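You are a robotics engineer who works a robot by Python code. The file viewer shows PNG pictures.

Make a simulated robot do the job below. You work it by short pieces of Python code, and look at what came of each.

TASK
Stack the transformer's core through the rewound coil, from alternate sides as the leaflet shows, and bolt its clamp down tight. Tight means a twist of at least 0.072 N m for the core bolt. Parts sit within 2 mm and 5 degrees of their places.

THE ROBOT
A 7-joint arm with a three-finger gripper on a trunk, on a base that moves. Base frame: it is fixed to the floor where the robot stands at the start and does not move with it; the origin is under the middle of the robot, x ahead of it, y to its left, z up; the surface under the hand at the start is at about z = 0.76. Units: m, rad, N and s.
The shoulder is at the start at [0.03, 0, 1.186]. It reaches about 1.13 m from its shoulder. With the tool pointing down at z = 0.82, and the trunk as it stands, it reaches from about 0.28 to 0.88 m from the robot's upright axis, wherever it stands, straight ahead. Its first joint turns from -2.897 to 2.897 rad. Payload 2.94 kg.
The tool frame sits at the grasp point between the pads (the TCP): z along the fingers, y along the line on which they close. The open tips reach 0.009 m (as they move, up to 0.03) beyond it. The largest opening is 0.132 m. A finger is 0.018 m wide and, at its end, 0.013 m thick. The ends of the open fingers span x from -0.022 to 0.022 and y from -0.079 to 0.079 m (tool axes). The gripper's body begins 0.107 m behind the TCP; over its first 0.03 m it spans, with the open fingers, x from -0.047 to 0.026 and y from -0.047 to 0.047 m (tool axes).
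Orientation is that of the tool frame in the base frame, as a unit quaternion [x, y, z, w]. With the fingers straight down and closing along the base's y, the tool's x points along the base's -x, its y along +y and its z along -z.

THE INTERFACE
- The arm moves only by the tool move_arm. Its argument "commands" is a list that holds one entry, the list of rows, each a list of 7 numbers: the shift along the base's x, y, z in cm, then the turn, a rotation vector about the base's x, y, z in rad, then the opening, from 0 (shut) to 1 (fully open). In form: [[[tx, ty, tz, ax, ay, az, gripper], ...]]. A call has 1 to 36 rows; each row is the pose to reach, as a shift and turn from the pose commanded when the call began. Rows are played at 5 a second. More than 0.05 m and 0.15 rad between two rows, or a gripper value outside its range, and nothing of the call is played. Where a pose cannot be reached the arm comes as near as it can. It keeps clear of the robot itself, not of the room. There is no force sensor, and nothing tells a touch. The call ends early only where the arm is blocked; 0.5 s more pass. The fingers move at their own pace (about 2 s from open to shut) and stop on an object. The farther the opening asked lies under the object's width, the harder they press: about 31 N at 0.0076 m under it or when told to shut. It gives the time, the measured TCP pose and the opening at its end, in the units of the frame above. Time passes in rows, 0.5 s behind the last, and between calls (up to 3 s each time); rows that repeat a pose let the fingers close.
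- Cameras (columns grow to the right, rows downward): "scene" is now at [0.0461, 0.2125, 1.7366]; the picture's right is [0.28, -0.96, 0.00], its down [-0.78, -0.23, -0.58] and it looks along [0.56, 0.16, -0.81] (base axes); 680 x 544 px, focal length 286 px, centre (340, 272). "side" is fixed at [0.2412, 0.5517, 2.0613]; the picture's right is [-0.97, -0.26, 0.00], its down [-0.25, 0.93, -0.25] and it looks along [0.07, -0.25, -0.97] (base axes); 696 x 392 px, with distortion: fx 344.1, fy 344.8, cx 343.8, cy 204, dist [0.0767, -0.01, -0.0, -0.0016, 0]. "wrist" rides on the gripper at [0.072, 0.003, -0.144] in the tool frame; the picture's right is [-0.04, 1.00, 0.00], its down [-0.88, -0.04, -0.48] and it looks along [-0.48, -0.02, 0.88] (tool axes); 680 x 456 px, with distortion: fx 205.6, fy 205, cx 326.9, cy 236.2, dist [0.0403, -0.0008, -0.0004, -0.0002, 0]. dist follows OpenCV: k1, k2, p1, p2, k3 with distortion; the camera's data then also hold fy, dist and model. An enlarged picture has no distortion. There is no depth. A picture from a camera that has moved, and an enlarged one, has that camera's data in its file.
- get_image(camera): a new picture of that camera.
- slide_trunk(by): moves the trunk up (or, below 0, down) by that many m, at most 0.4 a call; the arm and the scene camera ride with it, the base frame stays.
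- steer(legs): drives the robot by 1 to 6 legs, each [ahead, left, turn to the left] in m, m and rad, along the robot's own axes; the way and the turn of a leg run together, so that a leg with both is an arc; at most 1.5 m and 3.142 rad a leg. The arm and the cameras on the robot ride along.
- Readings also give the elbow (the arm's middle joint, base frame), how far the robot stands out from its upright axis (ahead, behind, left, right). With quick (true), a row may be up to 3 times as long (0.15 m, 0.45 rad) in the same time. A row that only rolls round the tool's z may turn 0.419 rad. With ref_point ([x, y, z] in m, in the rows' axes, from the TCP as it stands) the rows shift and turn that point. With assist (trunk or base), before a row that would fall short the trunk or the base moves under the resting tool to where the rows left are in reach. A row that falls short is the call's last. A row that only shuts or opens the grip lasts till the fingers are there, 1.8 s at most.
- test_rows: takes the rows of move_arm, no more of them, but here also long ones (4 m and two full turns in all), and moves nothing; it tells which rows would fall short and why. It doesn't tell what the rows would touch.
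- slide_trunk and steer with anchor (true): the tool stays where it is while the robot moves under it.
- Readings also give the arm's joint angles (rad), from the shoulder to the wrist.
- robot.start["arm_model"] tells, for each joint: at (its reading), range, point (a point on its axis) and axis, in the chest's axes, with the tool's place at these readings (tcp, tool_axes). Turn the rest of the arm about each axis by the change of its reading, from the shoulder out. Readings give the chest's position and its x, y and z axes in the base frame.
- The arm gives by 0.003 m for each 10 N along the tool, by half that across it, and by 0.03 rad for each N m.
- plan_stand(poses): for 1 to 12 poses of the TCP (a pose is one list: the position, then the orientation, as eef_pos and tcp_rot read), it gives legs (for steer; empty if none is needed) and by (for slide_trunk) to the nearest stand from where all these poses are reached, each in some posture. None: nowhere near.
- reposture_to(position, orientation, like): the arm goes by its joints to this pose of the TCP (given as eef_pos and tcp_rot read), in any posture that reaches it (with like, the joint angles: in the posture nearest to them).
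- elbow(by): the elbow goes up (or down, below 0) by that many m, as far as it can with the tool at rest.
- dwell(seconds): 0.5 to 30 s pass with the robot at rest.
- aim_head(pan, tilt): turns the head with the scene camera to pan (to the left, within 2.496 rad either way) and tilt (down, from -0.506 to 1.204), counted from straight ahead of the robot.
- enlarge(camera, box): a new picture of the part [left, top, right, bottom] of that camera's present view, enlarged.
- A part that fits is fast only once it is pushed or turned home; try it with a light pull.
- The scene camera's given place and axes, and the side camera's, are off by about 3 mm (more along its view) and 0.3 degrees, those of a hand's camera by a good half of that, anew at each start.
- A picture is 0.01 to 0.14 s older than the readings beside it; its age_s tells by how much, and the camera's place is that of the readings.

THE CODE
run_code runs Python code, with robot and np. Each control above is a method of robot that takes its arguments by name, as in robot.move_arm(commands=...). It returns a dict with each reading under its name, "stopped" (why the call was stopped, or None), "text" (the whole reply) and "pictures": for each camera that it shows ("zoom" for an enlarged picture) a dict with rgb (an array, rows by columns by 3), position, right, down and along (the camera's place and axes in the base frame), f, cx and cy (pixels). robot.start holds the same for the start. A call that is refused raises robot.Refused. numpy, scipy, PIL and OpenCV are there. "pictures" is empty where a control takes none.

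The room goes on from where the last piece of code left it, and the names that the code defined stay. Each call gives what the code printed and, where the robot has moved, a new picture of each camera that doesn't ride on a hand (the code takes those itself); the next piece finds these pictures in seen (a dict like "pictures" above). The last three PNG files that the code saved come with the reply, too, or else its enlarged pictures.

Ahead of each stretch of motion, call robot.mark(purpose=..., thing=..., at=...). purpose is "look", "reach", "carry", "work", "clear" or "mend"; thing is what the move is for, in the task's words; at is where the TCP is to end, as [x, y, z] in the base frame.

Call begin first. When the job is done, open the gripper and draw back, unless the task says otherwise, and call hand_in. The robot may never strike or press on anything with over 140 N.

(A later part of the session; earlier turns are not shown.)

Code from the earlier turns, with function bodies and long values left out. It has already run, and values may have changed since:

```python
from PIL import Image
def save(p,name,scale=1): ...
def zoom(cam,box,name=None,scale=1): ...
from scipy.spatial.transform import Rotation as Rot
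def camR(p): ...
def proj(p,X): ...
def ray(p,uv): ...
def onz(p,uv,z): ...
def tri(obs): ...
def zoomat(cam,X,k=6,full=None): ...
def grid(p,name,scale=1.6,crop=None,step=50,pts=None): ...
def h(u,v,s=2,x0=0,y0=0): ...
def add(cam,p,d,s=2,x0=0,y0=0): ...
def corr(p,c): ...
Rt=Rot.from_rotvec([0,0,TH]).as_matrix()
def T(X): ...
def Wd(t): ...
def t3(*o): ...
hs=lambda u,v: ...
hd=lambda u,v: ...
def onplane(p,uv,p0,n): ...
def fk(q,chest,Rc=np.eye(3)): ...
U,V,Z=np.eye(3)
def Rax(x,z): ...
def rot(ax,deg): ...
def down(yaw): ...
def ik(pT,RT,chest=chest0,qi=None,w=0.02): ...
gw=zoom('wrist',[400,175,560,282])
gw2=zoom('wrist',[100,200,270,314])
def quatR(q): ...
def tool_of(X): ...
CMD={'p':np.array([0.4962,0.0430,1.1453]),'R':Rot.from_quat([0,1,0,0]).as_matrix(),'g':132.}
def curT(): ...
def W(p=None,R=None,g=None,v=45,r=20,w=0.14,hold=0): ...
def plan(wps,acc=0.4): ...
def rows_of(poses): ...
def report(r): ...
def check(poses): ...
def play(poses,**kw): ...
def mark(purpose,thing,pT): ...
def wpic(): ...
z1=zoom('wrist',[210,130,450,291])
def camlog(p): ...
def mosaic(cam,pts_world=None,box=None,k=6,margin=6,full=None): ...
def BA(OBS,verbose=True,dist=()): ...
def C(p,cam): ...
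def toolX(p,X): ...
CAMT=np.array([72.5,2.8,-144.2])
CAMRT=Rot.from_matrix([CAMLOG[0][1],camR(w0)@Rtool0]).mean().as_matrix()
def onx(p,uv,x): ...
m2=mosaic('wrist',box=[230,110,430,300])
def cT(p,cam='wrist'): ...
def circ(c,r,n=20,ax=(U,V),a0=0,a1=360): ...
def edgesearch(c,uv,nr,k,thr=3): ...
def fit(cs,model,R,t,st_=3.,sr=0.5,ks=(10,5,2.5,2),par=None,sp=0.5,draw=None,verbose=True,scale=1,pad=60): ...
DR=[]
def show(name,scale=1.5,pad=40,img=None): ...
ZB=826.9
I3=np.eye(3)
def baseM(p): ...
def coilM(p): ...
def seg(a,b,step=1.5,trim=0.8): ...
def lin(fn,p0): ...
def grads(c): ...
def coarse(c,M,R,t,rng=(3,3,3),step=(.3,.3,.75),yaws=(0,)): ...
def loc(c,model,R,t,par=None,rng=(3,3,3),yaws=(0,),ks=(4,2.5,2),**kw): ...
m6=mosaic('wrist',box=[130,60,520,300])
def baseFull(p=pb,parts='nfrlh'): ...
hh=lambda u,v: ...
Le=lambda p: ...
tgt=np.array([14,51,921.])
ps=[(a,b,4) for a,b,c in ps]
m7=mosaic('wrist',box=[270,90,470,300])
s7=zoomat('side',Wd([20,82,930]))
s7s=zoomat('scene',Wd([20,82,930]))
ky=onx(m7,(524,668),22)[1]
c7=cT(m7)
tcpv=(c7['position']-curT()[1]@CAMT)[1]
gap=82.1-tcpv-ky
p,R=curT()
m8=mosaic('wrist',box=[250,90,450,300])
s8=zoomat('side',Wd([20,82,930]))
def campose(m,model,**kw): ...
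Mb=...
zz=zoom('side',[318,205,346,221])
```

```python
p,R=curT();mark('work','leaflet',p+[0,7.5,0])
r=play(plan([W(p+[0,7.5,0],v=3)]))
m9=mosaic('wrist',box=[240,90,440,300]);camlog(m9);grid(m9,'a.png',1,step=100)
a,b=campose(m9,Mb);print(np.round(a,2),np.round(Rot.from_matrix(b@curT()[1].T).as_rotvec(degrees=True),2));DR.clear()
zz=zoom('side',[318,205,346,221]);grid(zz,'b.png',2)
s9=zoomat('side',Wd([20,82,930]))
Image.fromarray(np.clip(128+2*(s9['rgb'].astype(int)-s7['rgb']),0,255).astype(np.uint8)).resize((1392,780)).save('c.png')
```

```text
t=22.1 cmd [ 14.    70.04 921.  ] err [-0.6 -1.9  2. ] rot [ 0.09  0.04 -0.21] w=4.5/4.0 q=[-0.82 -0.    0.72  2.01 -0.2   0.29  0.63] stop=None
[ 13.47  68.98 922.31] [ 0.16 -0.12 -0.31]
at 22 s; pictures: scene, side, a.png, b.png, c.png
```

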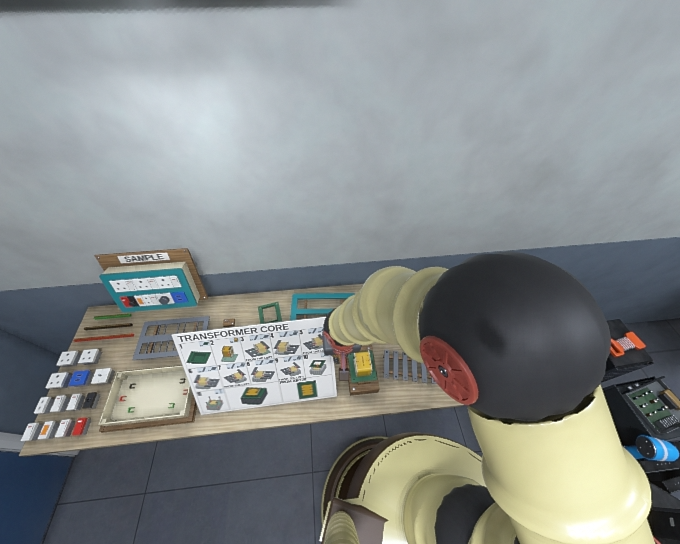

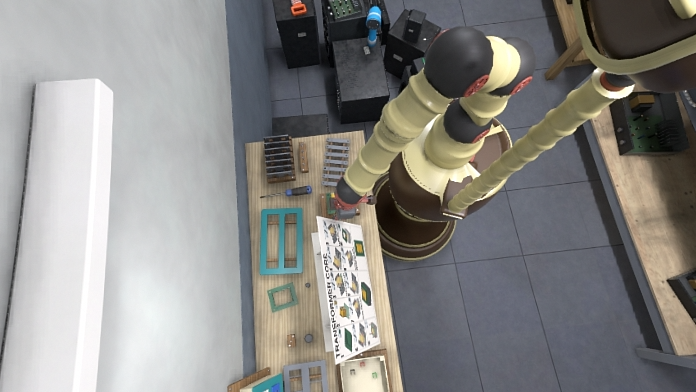

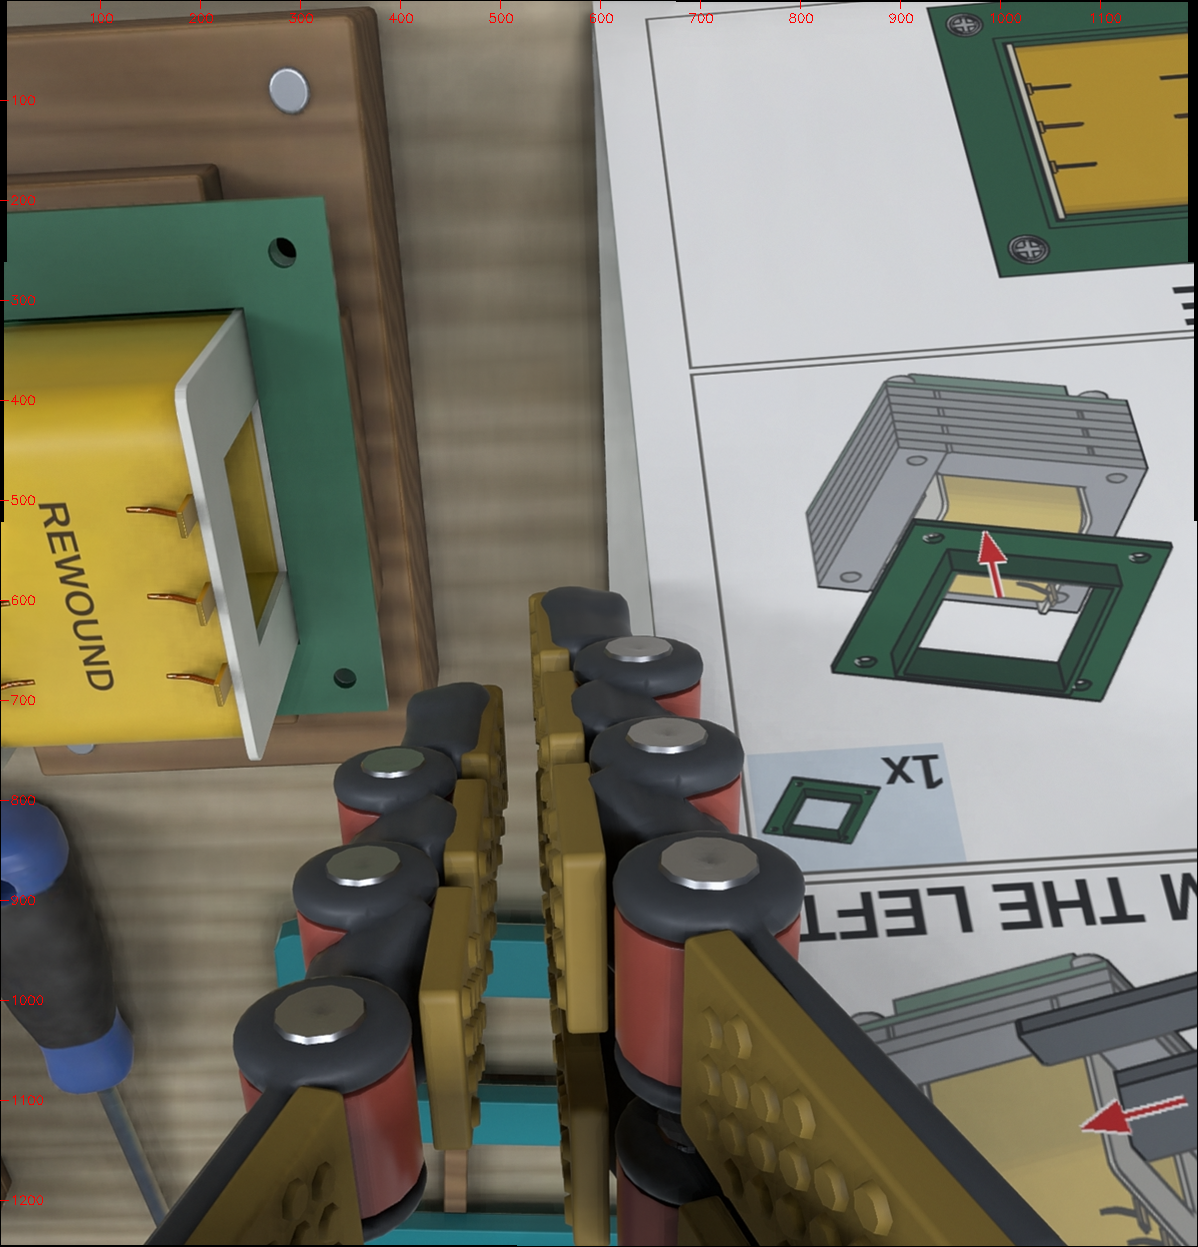

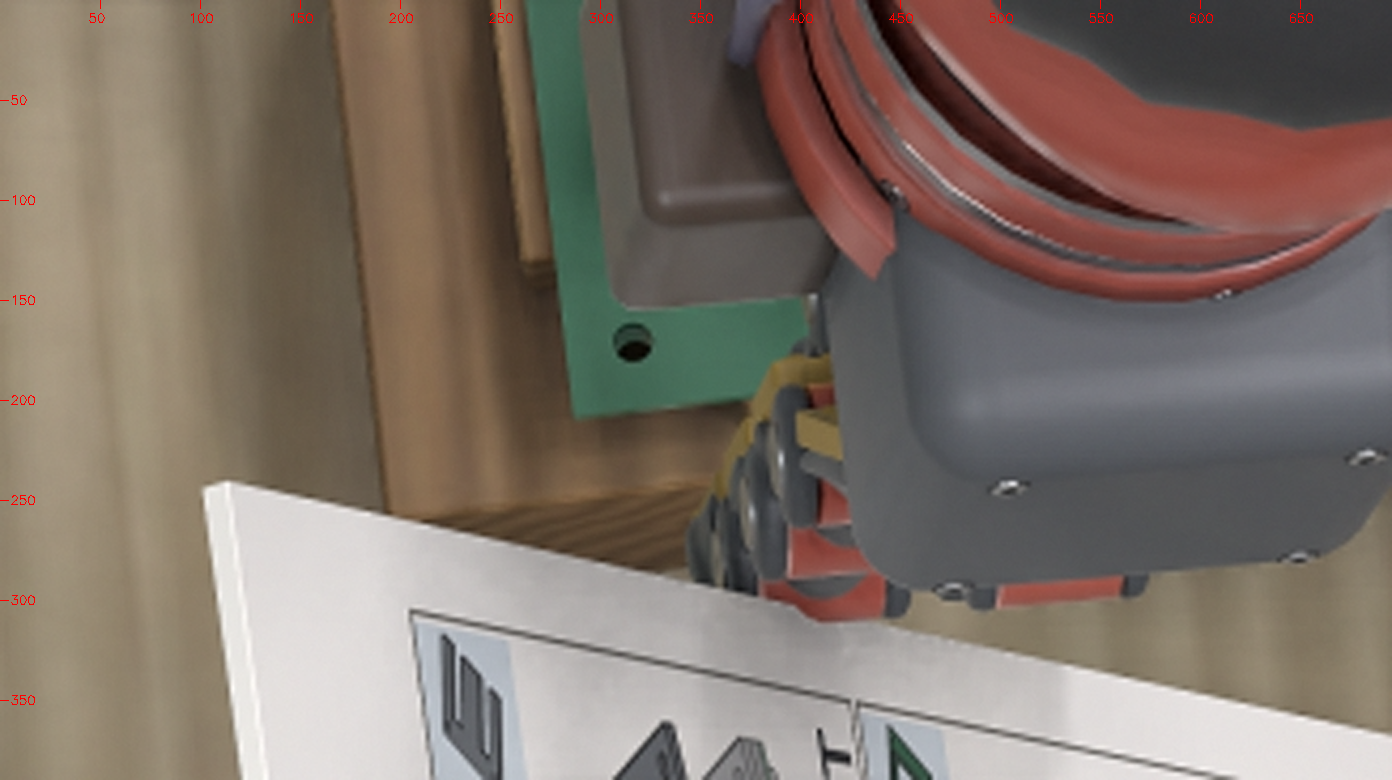

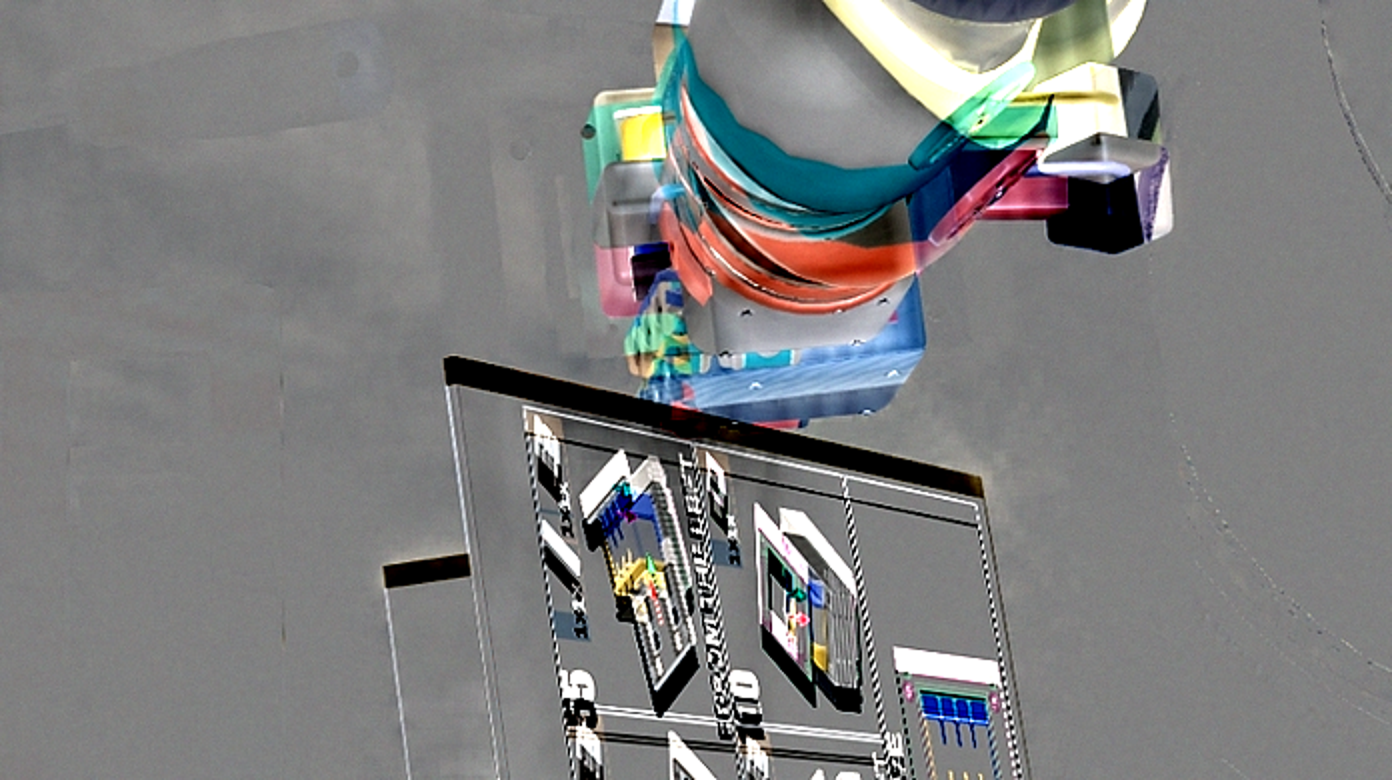

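```python
ld3=zoom('side',[290,325,406,390]);grid(ld3,'a.png',2)
L3=cT(ld3,'side')
for k,q,z in [('jigNR low',(1152,290),765),('jigNR top',(1157,303),779),('jig edge',(800,334),765),('greyNR',(423,421),778)]: print(k,np.round(onz(L3,h(*q),z),1))
sj=zoom('scene',[150,345,263,435]);grid(sj,'b.png',2)
```

```text
jigNR low [-98.6 525.7 765. ]
jigNR top [-98.1 527.3 779. ]
jig edge [  4.2 524.8 765. ]
greyNR [114.1 532.5 778. ]
at 22 s; pictures: a.png, b.png
```

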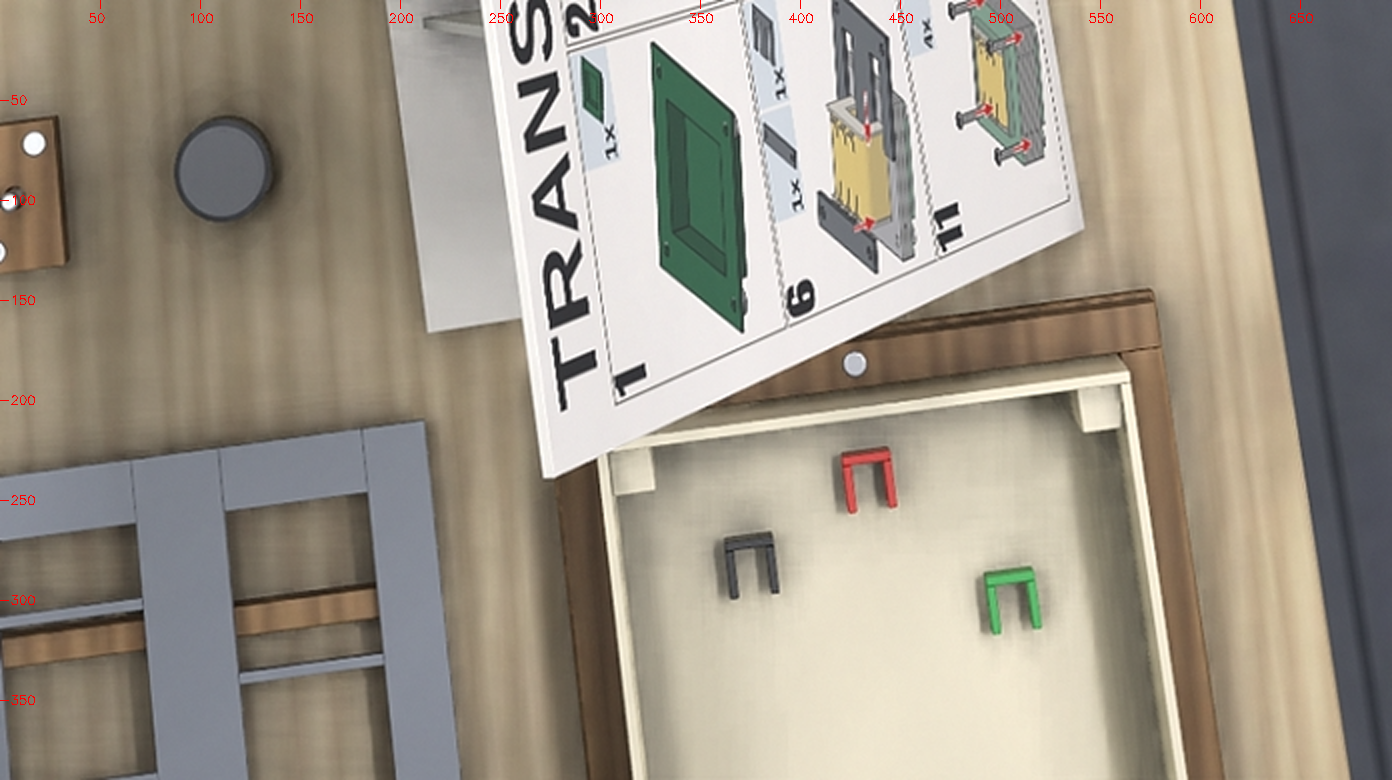

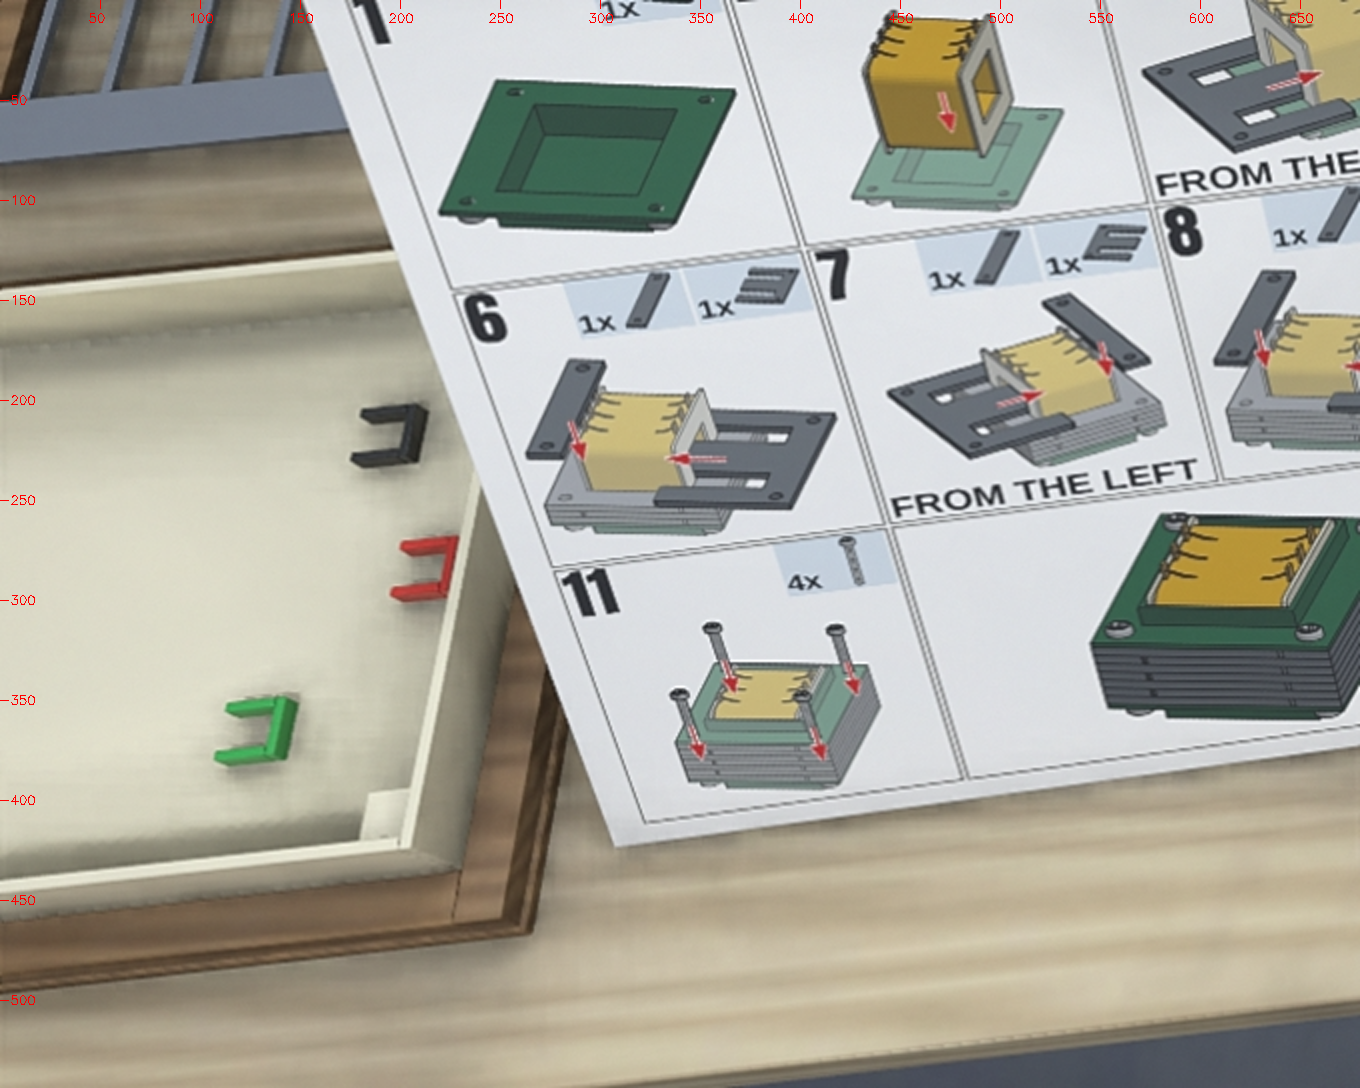

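```python
p,R=curT();mark('work','leaflet',p+[0,13.3,0])
r=play(plan([W(p+[0,13.3,0],v=5)]))
p,R=curT();mark('clear','leaflet',p+[0,-75,0])
d=Rt@np.array([0,-0.075,0]);xy0=np.array(r['robot x, y, heading'])
r=robot.steer(legs=[[float(d[0]),float(d[1]),0.0]]);print(r['text'])
xy1=np.array(r['robot x, y, heading']);dR=rot(Z,np.degrees(xy1[2]-xy0[2]))
CMD['p']=dR@(CMD['p']-[xy0[0],xy0[1],0])+[xy1[0],xy1[1],0];CMD['R']=dR@CMD['R'];report(r)
m10=mosaic('wrist',box=[200,60,520,280]);camlog(m10);grid(m10,'a.png',.75,step=100)
a,b=campose(m10,baseFull(parts='nrlh'));print(np.round(a,2),np.round(Rot.from_matrix(b@curT()[1].T).as_rotvec(degrees=True),2));DR.clear()
```

```text
t=23.1 cmd [ 14.    83.34 921.  ] err [-1.7 -2.7  0.6] rot [ 0.09  0.04 -0.21] w=3.8/4.0 q=[-0.85  0.    0.72  2.   -0.21  0.3   0.67] stop=None
time_s: 24.7
eef_pos: [0.3497, 0.2415, 0.9215]
tcp_rot: [-0.191, 0.979, 0.012, 0.07]
width: 0.0044
joint angles: [-0.855, 0.005, 0.721, 1.993, -0.218, 0.302, 0.674]
elbow: [0.1759, 0.0664, 1.5493]
trunk travel left (down, up): [-0.25, 0.29]
robot x, y, heading: [0.0287, -0.0698, -0.0]
stands out: [0.356, 0.294, 0.36, 0.27]
chest position: [0.0308, -0.0651, 1.1859]
chest axes: [[1.0, 0.0002, -0.0025], [-0.0002, 1.0, -0.003], [0.0025, 0.003, 1.0]]
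head pan, tilt: [0.283, 0.944]
t=24.7 cmd [ 13.18   8.53 921.  ] err [-0.5  0.8  0.5] rot [-0.19 -0.14 -0.18] w=4.4/4.0 q=[-0.86  0.    0.72  1.99 -0.22  0.3   0.67] stop=None
[ 12.96   9.14 922.14] [-0.08 -0.15 -0.29]
at 25 s; pictures: scene, side, a.png
```

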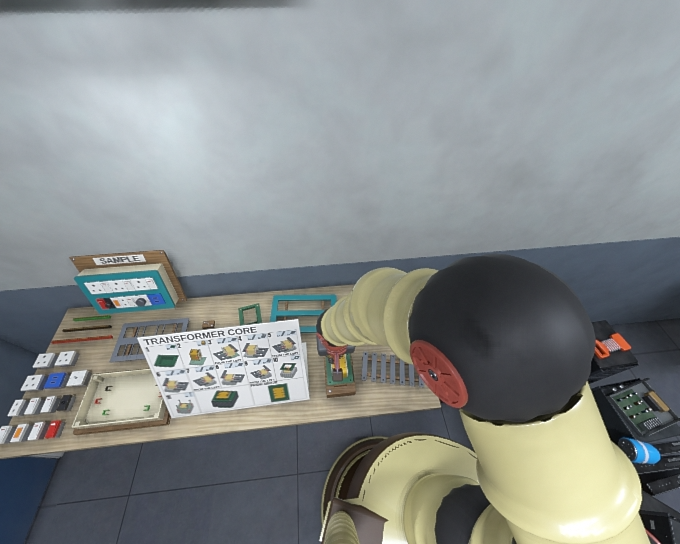

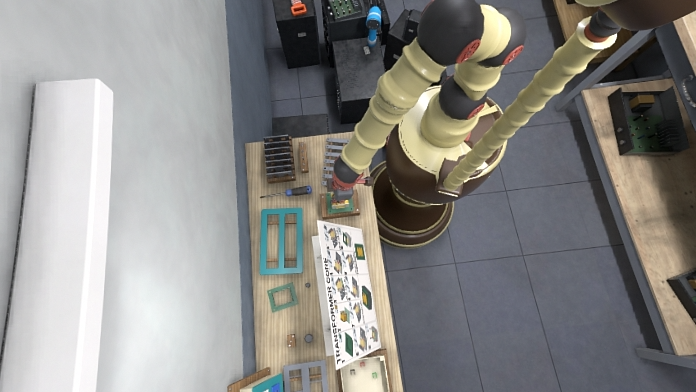

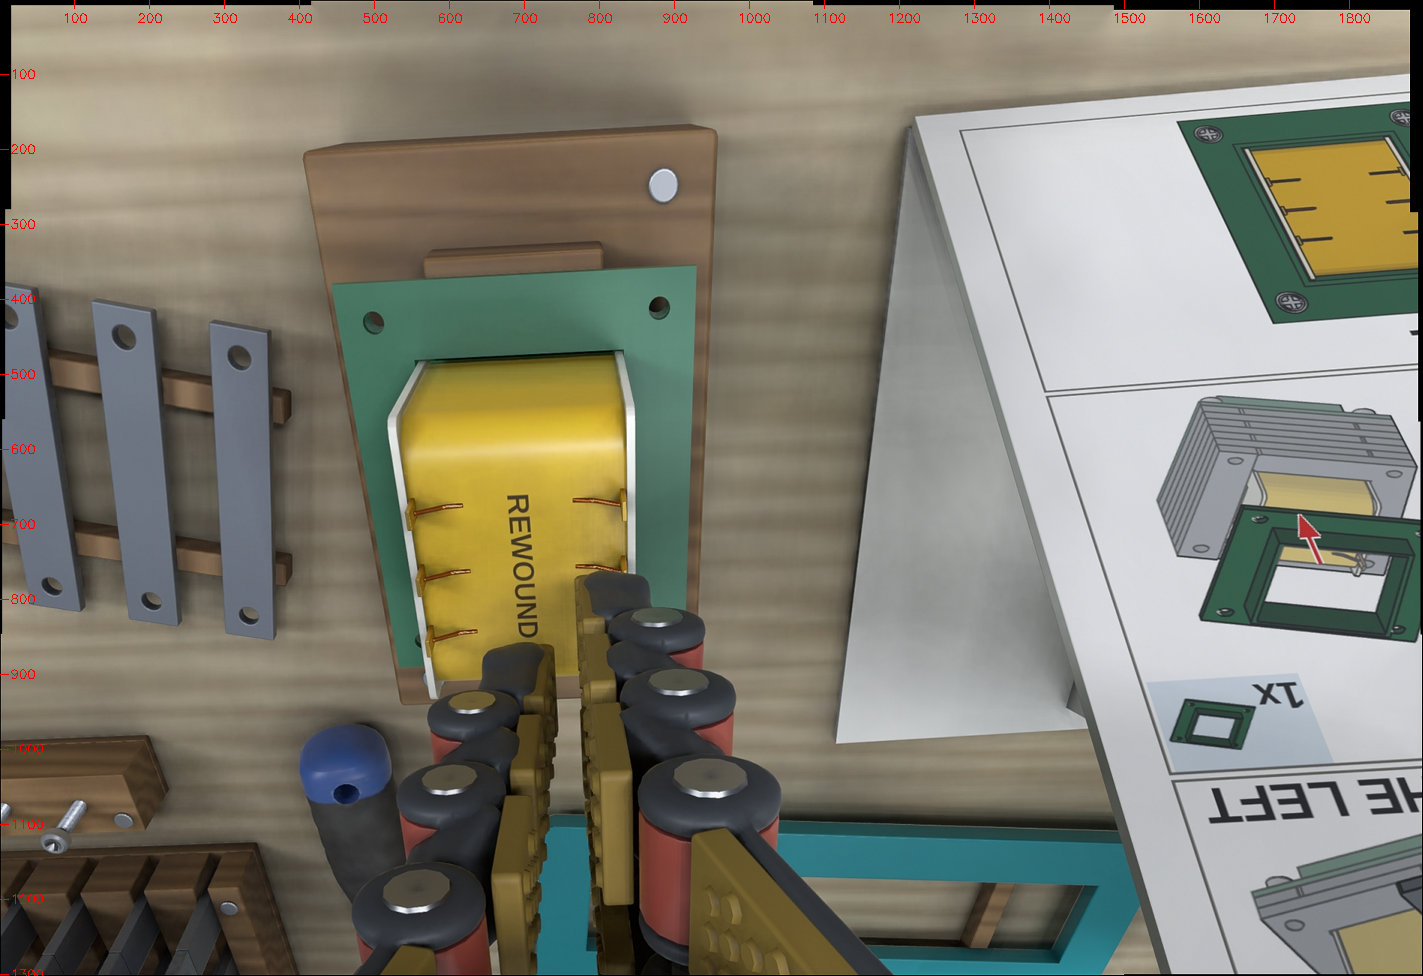

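```python
dat=[(131.9,gw,h(1177,660),h(512,258),gw2,h(268,732),h(801,275)),(60.2,z1,h(1177,574),h(1001,381),z1,h(164,739),h(325,505)),(46.7,m2,(1030,720),(877,517),m2,(140,888),(283,644)),(80.3,m6,h(1201,663,.65),h(1047,525,.65),m6,h(327,785,.65),h(465,616,.65)),(4.5,m7,(532,862),(461,650),m7,(140,1012),(214,763))]
for w_,pa,a1,a3,pb_,b1,b3 in sorted(dat,key=lambda d:d[0]):
    print(w_,np.round(onx(pa,a1,24),1),np.round(onx(pa,a3,24),1),np.round(onx(pb_,b1,11),1),np.round(onx(pb_,b3,11),1))
Rpick=Rax(Z,V)
preE=np.array([214.5,-332,830.])
wp=[W([40,-60,965],g=60,r=50),W(preE+[0,0,100],Rpick,106)]
ps=plan(wp);print(len(ps),check(ps)['text'])
q=np.array(r['joint angles']);ch=np.array(r['chest position'])
for p,R,g in ps[::2]+ps[-1:]:
    q,e1,e2=ik(p,R,ch,q);pts=T(fk(q,ch)[2]);print(np.round(p),np.round(q,2),round(e1,1),np.round(pts[3]),np.round(pts[5]))
```

```text
4.5 [ 24.   16.3 -54.8] [24.  15.1 -0.4] [ 11.  -17.5 -55.6] [ 11.  -16.   -1.7]
46.7 [ 24.   38.3 -52.3] [24.  37.2  2.5] [ 11.  -39.2 -53.3] [ 11.  -37.9   0.8]
60.2 [ 24.   45.7 -53.2] [24.  44.2  1.3] [ 11.  -46.6 -54. ] [ 11.  -45.2   0.1]
80.3 [ 24.   56.4 -56. ] [24.  55.1 -1. ] [ 11.  -56.8 -57.1] [ 11.  -55.6  -2.4]
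131.9 [ 24.   83.5 -74.6] [ 24.   82.5 -19.5] [ 11.  -83.8 -75.2] [ 11.  -82.4 -20.9]
20 every row is in reach
[ 16.   1. 926.] [-0.83  0.02  0.71  1.99 -0.19  0.3   0.62] 0.0 [-210.  -87. 1550.] [ -21.    1. 1191.]
[ 39. -54. 957.] [-0.65 -0.02  0.67  2.   -0.02  0.39  0.3 ] 0.0 [-218. -122. 1565.] [   9.  -60. 1223.]
[ 65. -99. 960.] [-0.43  0.07  0.66  1.85  0.32  0.62 -0.05] 0.0 [-181. -158. 1550.] [  75. -148. 1223.]
[  87. -133.  956.] [-0.27  0.22  0.62  1.71  0.45  0.85 -0.13] 0.0 [-134. -195. 1523.] [ 128. -227. 1203.]
[ 109. -167.  951.] [-0.13  0.4   0.58  1.56  0.53  1.08 -0.12] 0.0 [ -90. -239. 1485.] [ 172. -307. 1171.]
[ 130. -201.  947.] [-0.03  0.58  0.52  1.41  0.59  1.31 -0.05] 0.0 [ -56. -286. 1438.] [ 203. -383. 1129.]
[ 152. -235.  943.] [0.06 0.77 0.46 1.26 0.67 1.52 0.06] 0.0 [ -33. -331. 1383.] [ 223. -454. 1080.]
[ 174. -269.  938.] [0.14 0.96 0.39 1.12 0.77 1.71 0.21] 0.0 [ -20. -371. 1325.] [ 230. -515. 1027.]
[ 196. -303.  934.] [0.2  1.13 0.33 1.   0.91 1.86 0.4 ] 0.0 [ -18. -404. 1267.] [ 226. -566.  974.]
[ 212. -328.  930.] [0.24 1.25 0.28 0.93 1.03 1.95 0.56] 0.0 [ -22. -423. 1227.] [ 216. -596.  935.]
[ 214. -332.  930.] [0.25 1.26 0.27 0.92 1.05 1.96 0.59] 0.0 [ -23. -425. 1222.] [ 215. -600.  930.]
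at 25 s; pictures: scene, side
```

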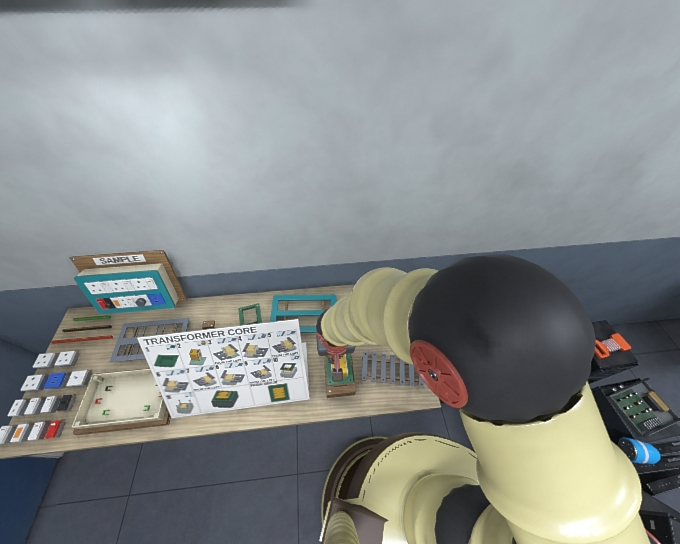

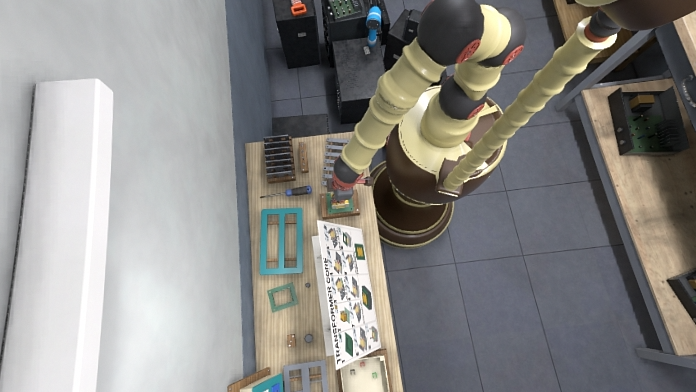

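```python
def tipz(w): return 30.2-(61-np.sqrt(61**2-(w/2-19)**2))
preE=np.array([214.5,-316,832.])
ps=plan([W([40,-60,965],g=60,r=50),W(preE+[0,0,100],Rpick,108)])
mark('reach','E sheet',preE)
r=play(ps)
c0=r['chest position'][2]
r=robot.slide_trunk(by=-0.1);print(r['chest position'][2]-c0)
CMD['p']=CMD['p']+[0,0,-0.1];report(r)
m11=mosaic('wrist',box=[190,130,470,320]);camlog(m11);grid(m11,'a.png',.85,step=100)
s11=zoomat('scene',Wd([214,-300,820]));grid(s11,'b.png',2)
d11=zoomat('side',Wd([214,-300,820]));grid(d11,'c.png',2)
```

```text
t=29.6 cmd [ 214.5 -316.   932. ] err [-0.8 -0.1  0.7] rot [0.09 0.16 0.01] w=107.4/108.0 q=[0.23 1.2  0.29 1.01 1.05 1.92 0.55] stop=None
-0.09719999999999995
t=31.5 cmd [ 214.5 -316.   832. ] err [-0.2  1.8  1.3] rot [-0.07  0.25  0.19] w=107.4/108.0 q=[0.23 1.19 0.32 0.99 1.06 1.92 0.55] stop=None
at 31 s; pictures: scene, side, a.png, b.png, c.png
```

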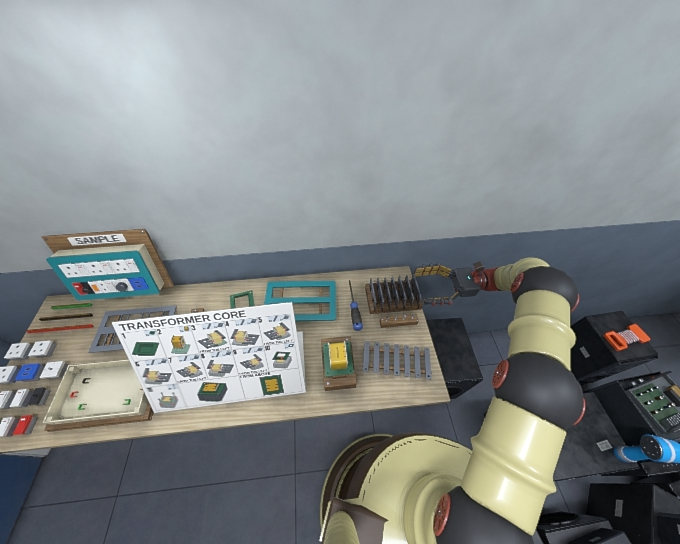

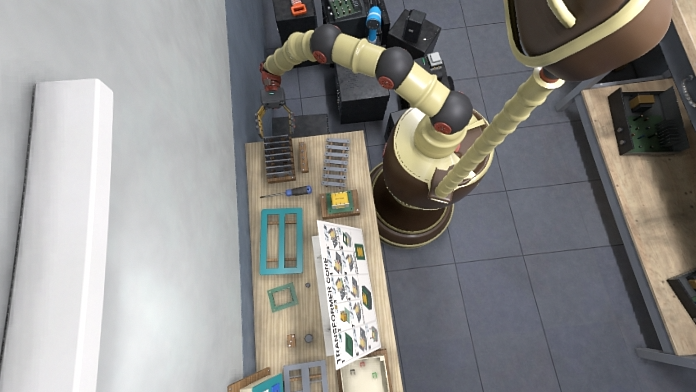

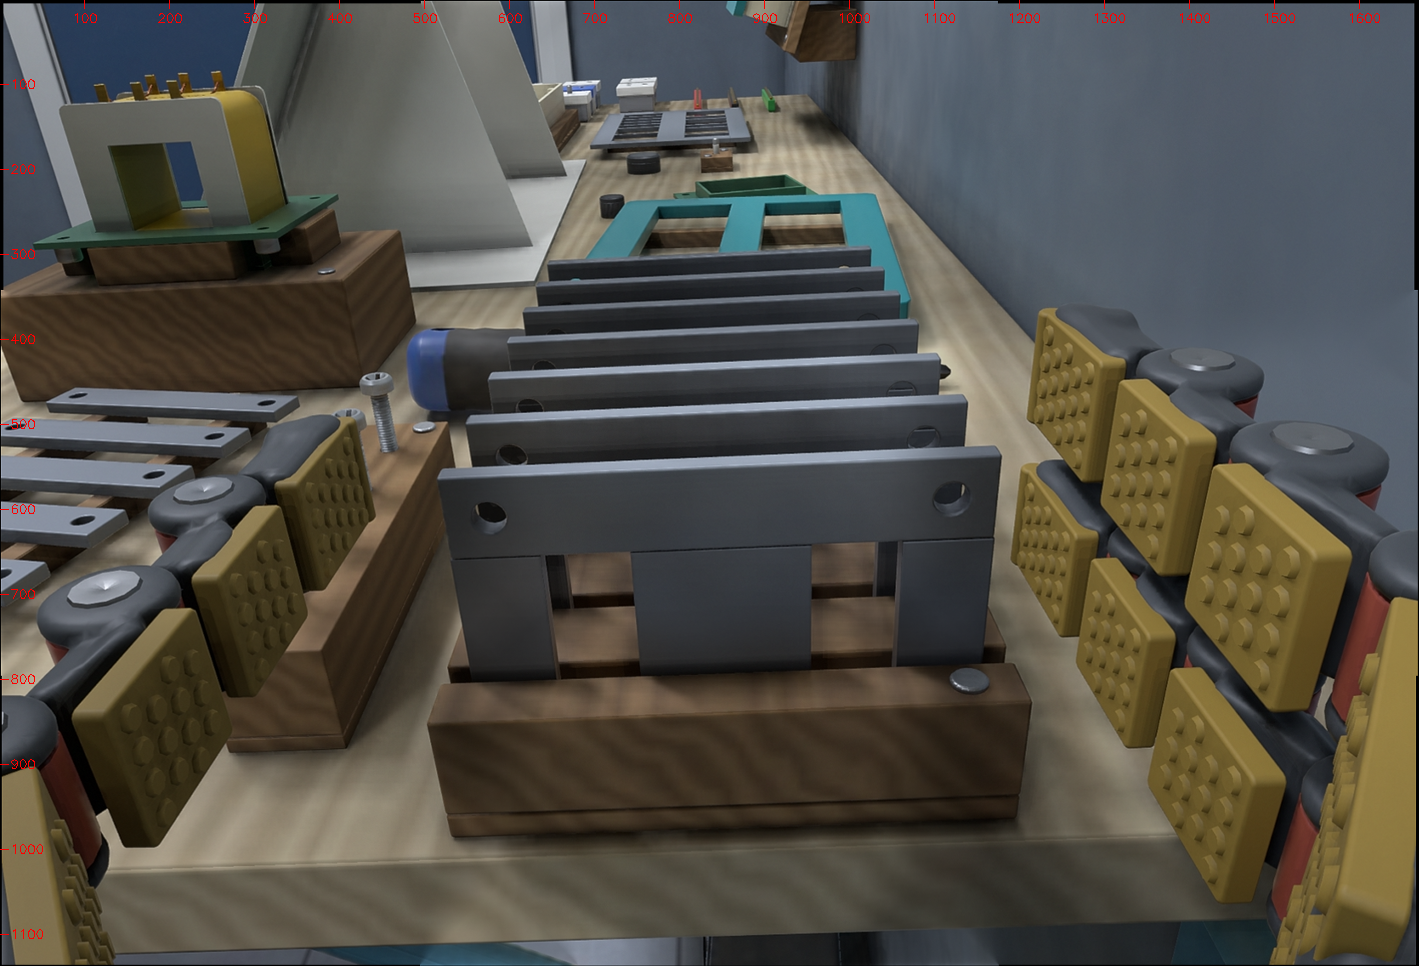

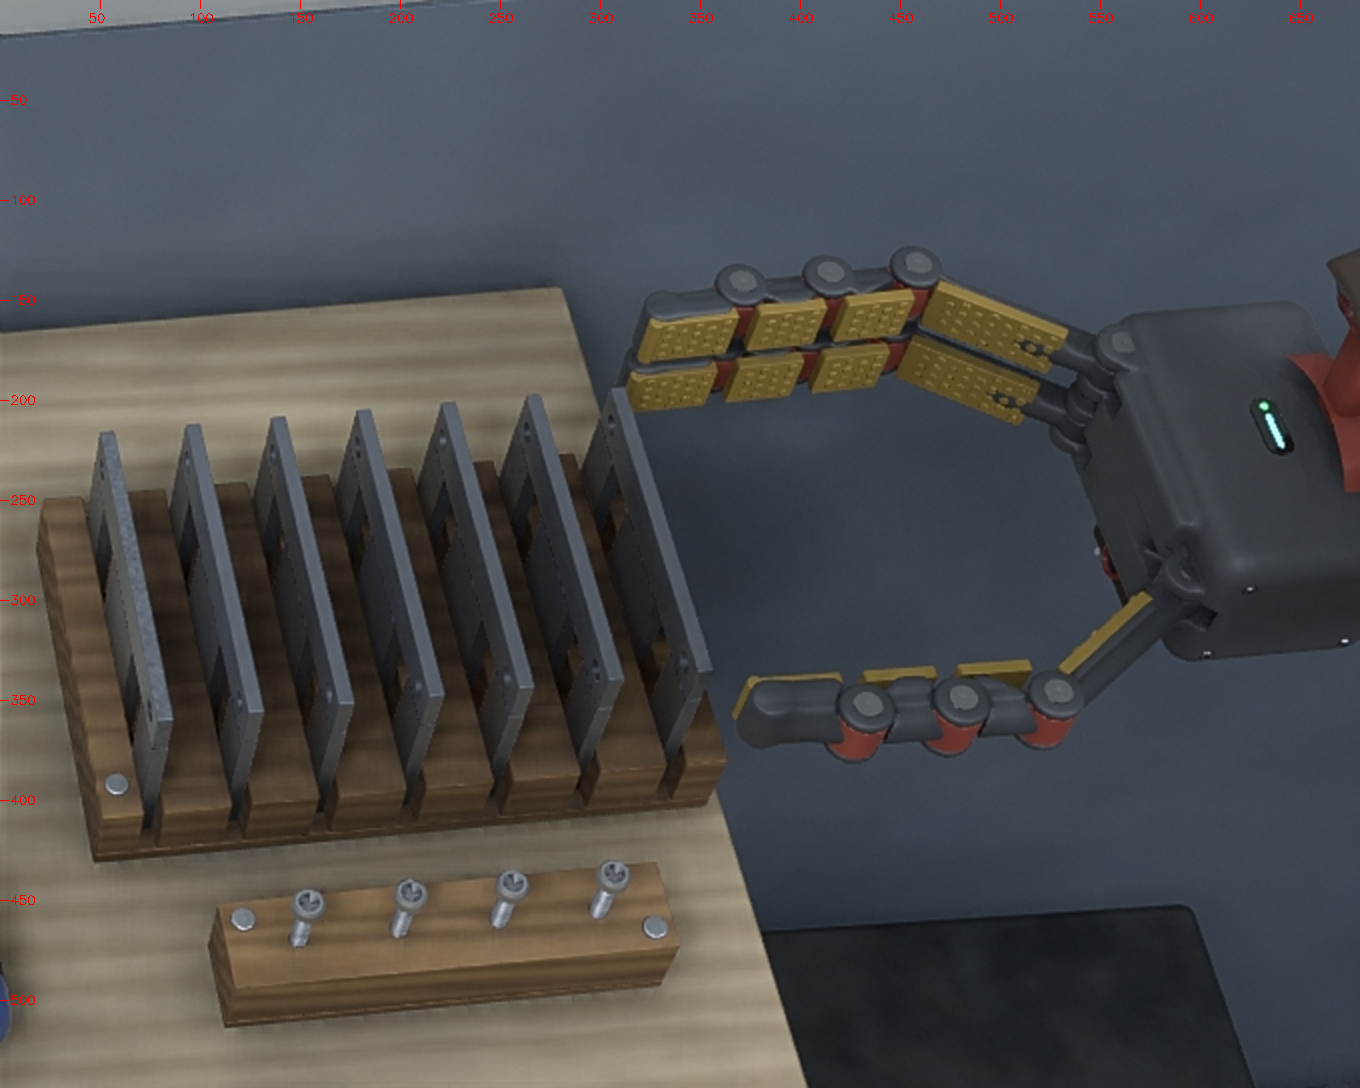

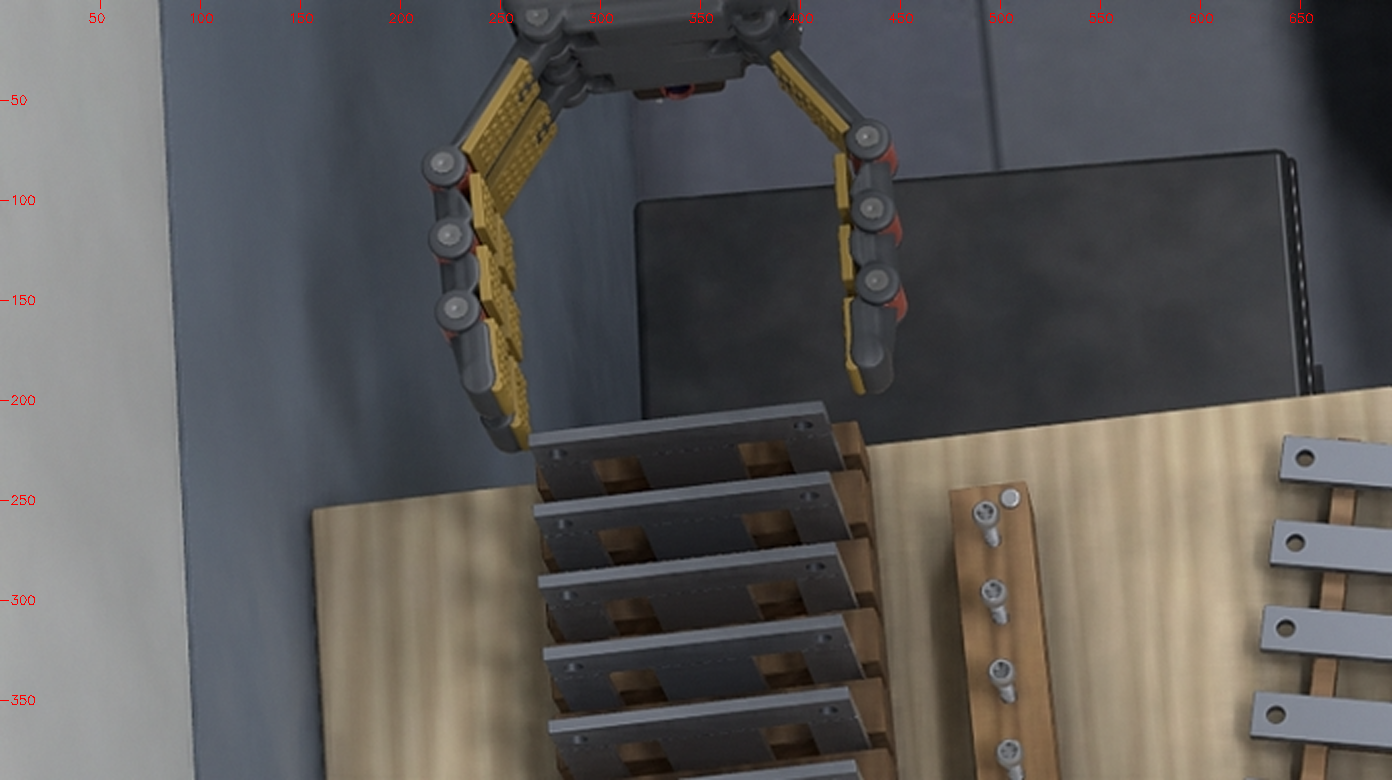

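```python
TS=4.5
Rrack=np.stack([U,Z,-V],1)
def Emod(p=(47.8,15.8,32.2,24.2,39.8,3.3),vmin=-24,tips=True):
    a,b,c,s,k,rh=p;z=TS;L=[seg((-a,k,z),(a,k,z))]
    for g in(-1,1):
        L+=[seg((g*a,k,z),(g*a,vmin,z)),seg((g*b,s,z),(g*b,vmin,z)),seg((g*c,s,z),(g*c,vmin,z)),seg((g*b,s,z),(g*c,s,z)),circ((g*40,32,z),rh)]
        if tips: L.append(seg((g*c,-23.8,z),(g*a,-23.8,z)))
    if tips: L.append(seg((-b,-23.8,z),(b,-23.8,z)))
    return np.vstack(L)
c11=cT(m11);t0=np.array([214.5,-290+TS/2,833.3-40])
RE,tE,pE=loc(c11,lambda p:Emod(p,vmin=3,tips=False),Rrack,t0,par=[47.8,15.8,32.2,24.2,39.8,3.3],sp=.3,sr=.4,rng=(3,3,3))
show('a.png',1.6)
def toolpose(c):
    Rtool=camR(c).T@CAMRT;return c['position']-Rtool@CAMT,Rtool
tp,tR=toolpose(c11);print('tool',tp,'E in tool',(tE+RE@[0,40,TS]-tp)@tR, Rot.from_matrix(tR.T@RE@Rrack.T@Rpick).as_rotvec(degrees=True))
# line the fixed cameras up on the row of sheets
Mrow=np.vstack([seg((-46,25*i+s*2.1,0),(46,25*i+s*2.1,0),3) for i in range(7) for s in(-1,1)]+[seg((s*47.8,25*i-2,0),(s*47.8,25*i+2,0),1,.3) for i in range(7) for s in(-1,1)])
top7=tE+RE@[0,40,TS/2];print(top7)
def aligned(c,M,t,**kw):
    Rr,tt,_=loc(c,M,I3,t,sr=.02,st_=np.array([3,3,.01]),rng=(4,4,0),**kw);o=dict(c);o['position']=c['position']+t-tt;return o
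cs=aligned(cT(s11,'scene'),Mrow,top7);cd=aligned(cT(d11,'side'),Mrow,top7);DR.clear()
for n,a,b,c in [('f1 pin3',(1202,359),(741,281),(455,308)),('f1 pin2',(1313,437),(829,270),(449,235)),('th pin3',(203,489),(868,704),(877,280)),('th pin2',(105,586),(963,696),(872,208))]:
    X,res=tri([(c11,h(*a,.85)),(cs,h(*b)),(cd,h(*c))]);print(n,np.round((X-tp)@tR,2),np.round(res,2))
uv=proj(cs,tp+tR@[9,-54,20])[0].astype(int);print(uv);grid(s11,'b.png',8,crop=[uv[0]-45,uv[1]-40,uv[0]+75,uv[1]+50],step=10,pts=proj(cs,np.array([tp+tR@[x,-53.7,tipz(107.4)] for x in(-9,9)])))
uv=proj(cs,tp+tR@[0,54,20])[0].astype(int);print(uv);grid(s11,'c.png',8,crop=[uv[0]-45,uv[1]-45,uv[0]+75,uv[1]+45],step=10,pts=proj(cs,np.array([tp+tR@[x,53.7,tipz(107.4)] for x in(-22,-4,4,22)])))
print(tipz(107.4))
```

```text
fit t [ 217.83 -291.21  792.5 ] rot [88.96 -0.2  -0.18] par [47.7  15.91 31.74 24.41 39.72  3.09] inl 208/227 med 0.25
tool [ 214.0991 -312.2687  833.2299] E in tool [-0.6419  3.708  17.2835] [-0.2317 -1.0348 -0.1969]
[ 217.8158 -292.7354  832.5327]
 fit t [ 214.31 -290.32  832.53] rot [ 0.02 -0.   -0.01] par [] inl 487/490 med 0.16
 fit t [ 214.58 -290.07  832.53] rot [0. 0. 0.] par [] inl 358/490 med 0.11
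f1 pin3 [ 26.33  66.31 -14.91] [0.19 0.22 0.34]
f1 pin2 [ 26.54  66.96 -40.9 ] [0.25 0.37 0.23]
th pin3 [ 13.66 -66.58 -15.19] [0.03 0.11 0.13]
th pin2 [ 13.82 -67.09 -41.04] [0.08 0.2  0.16]
[361 341]
[306 189]
19.368815014907415
at 31 s; pictures: a.png, b.png, c.png
```

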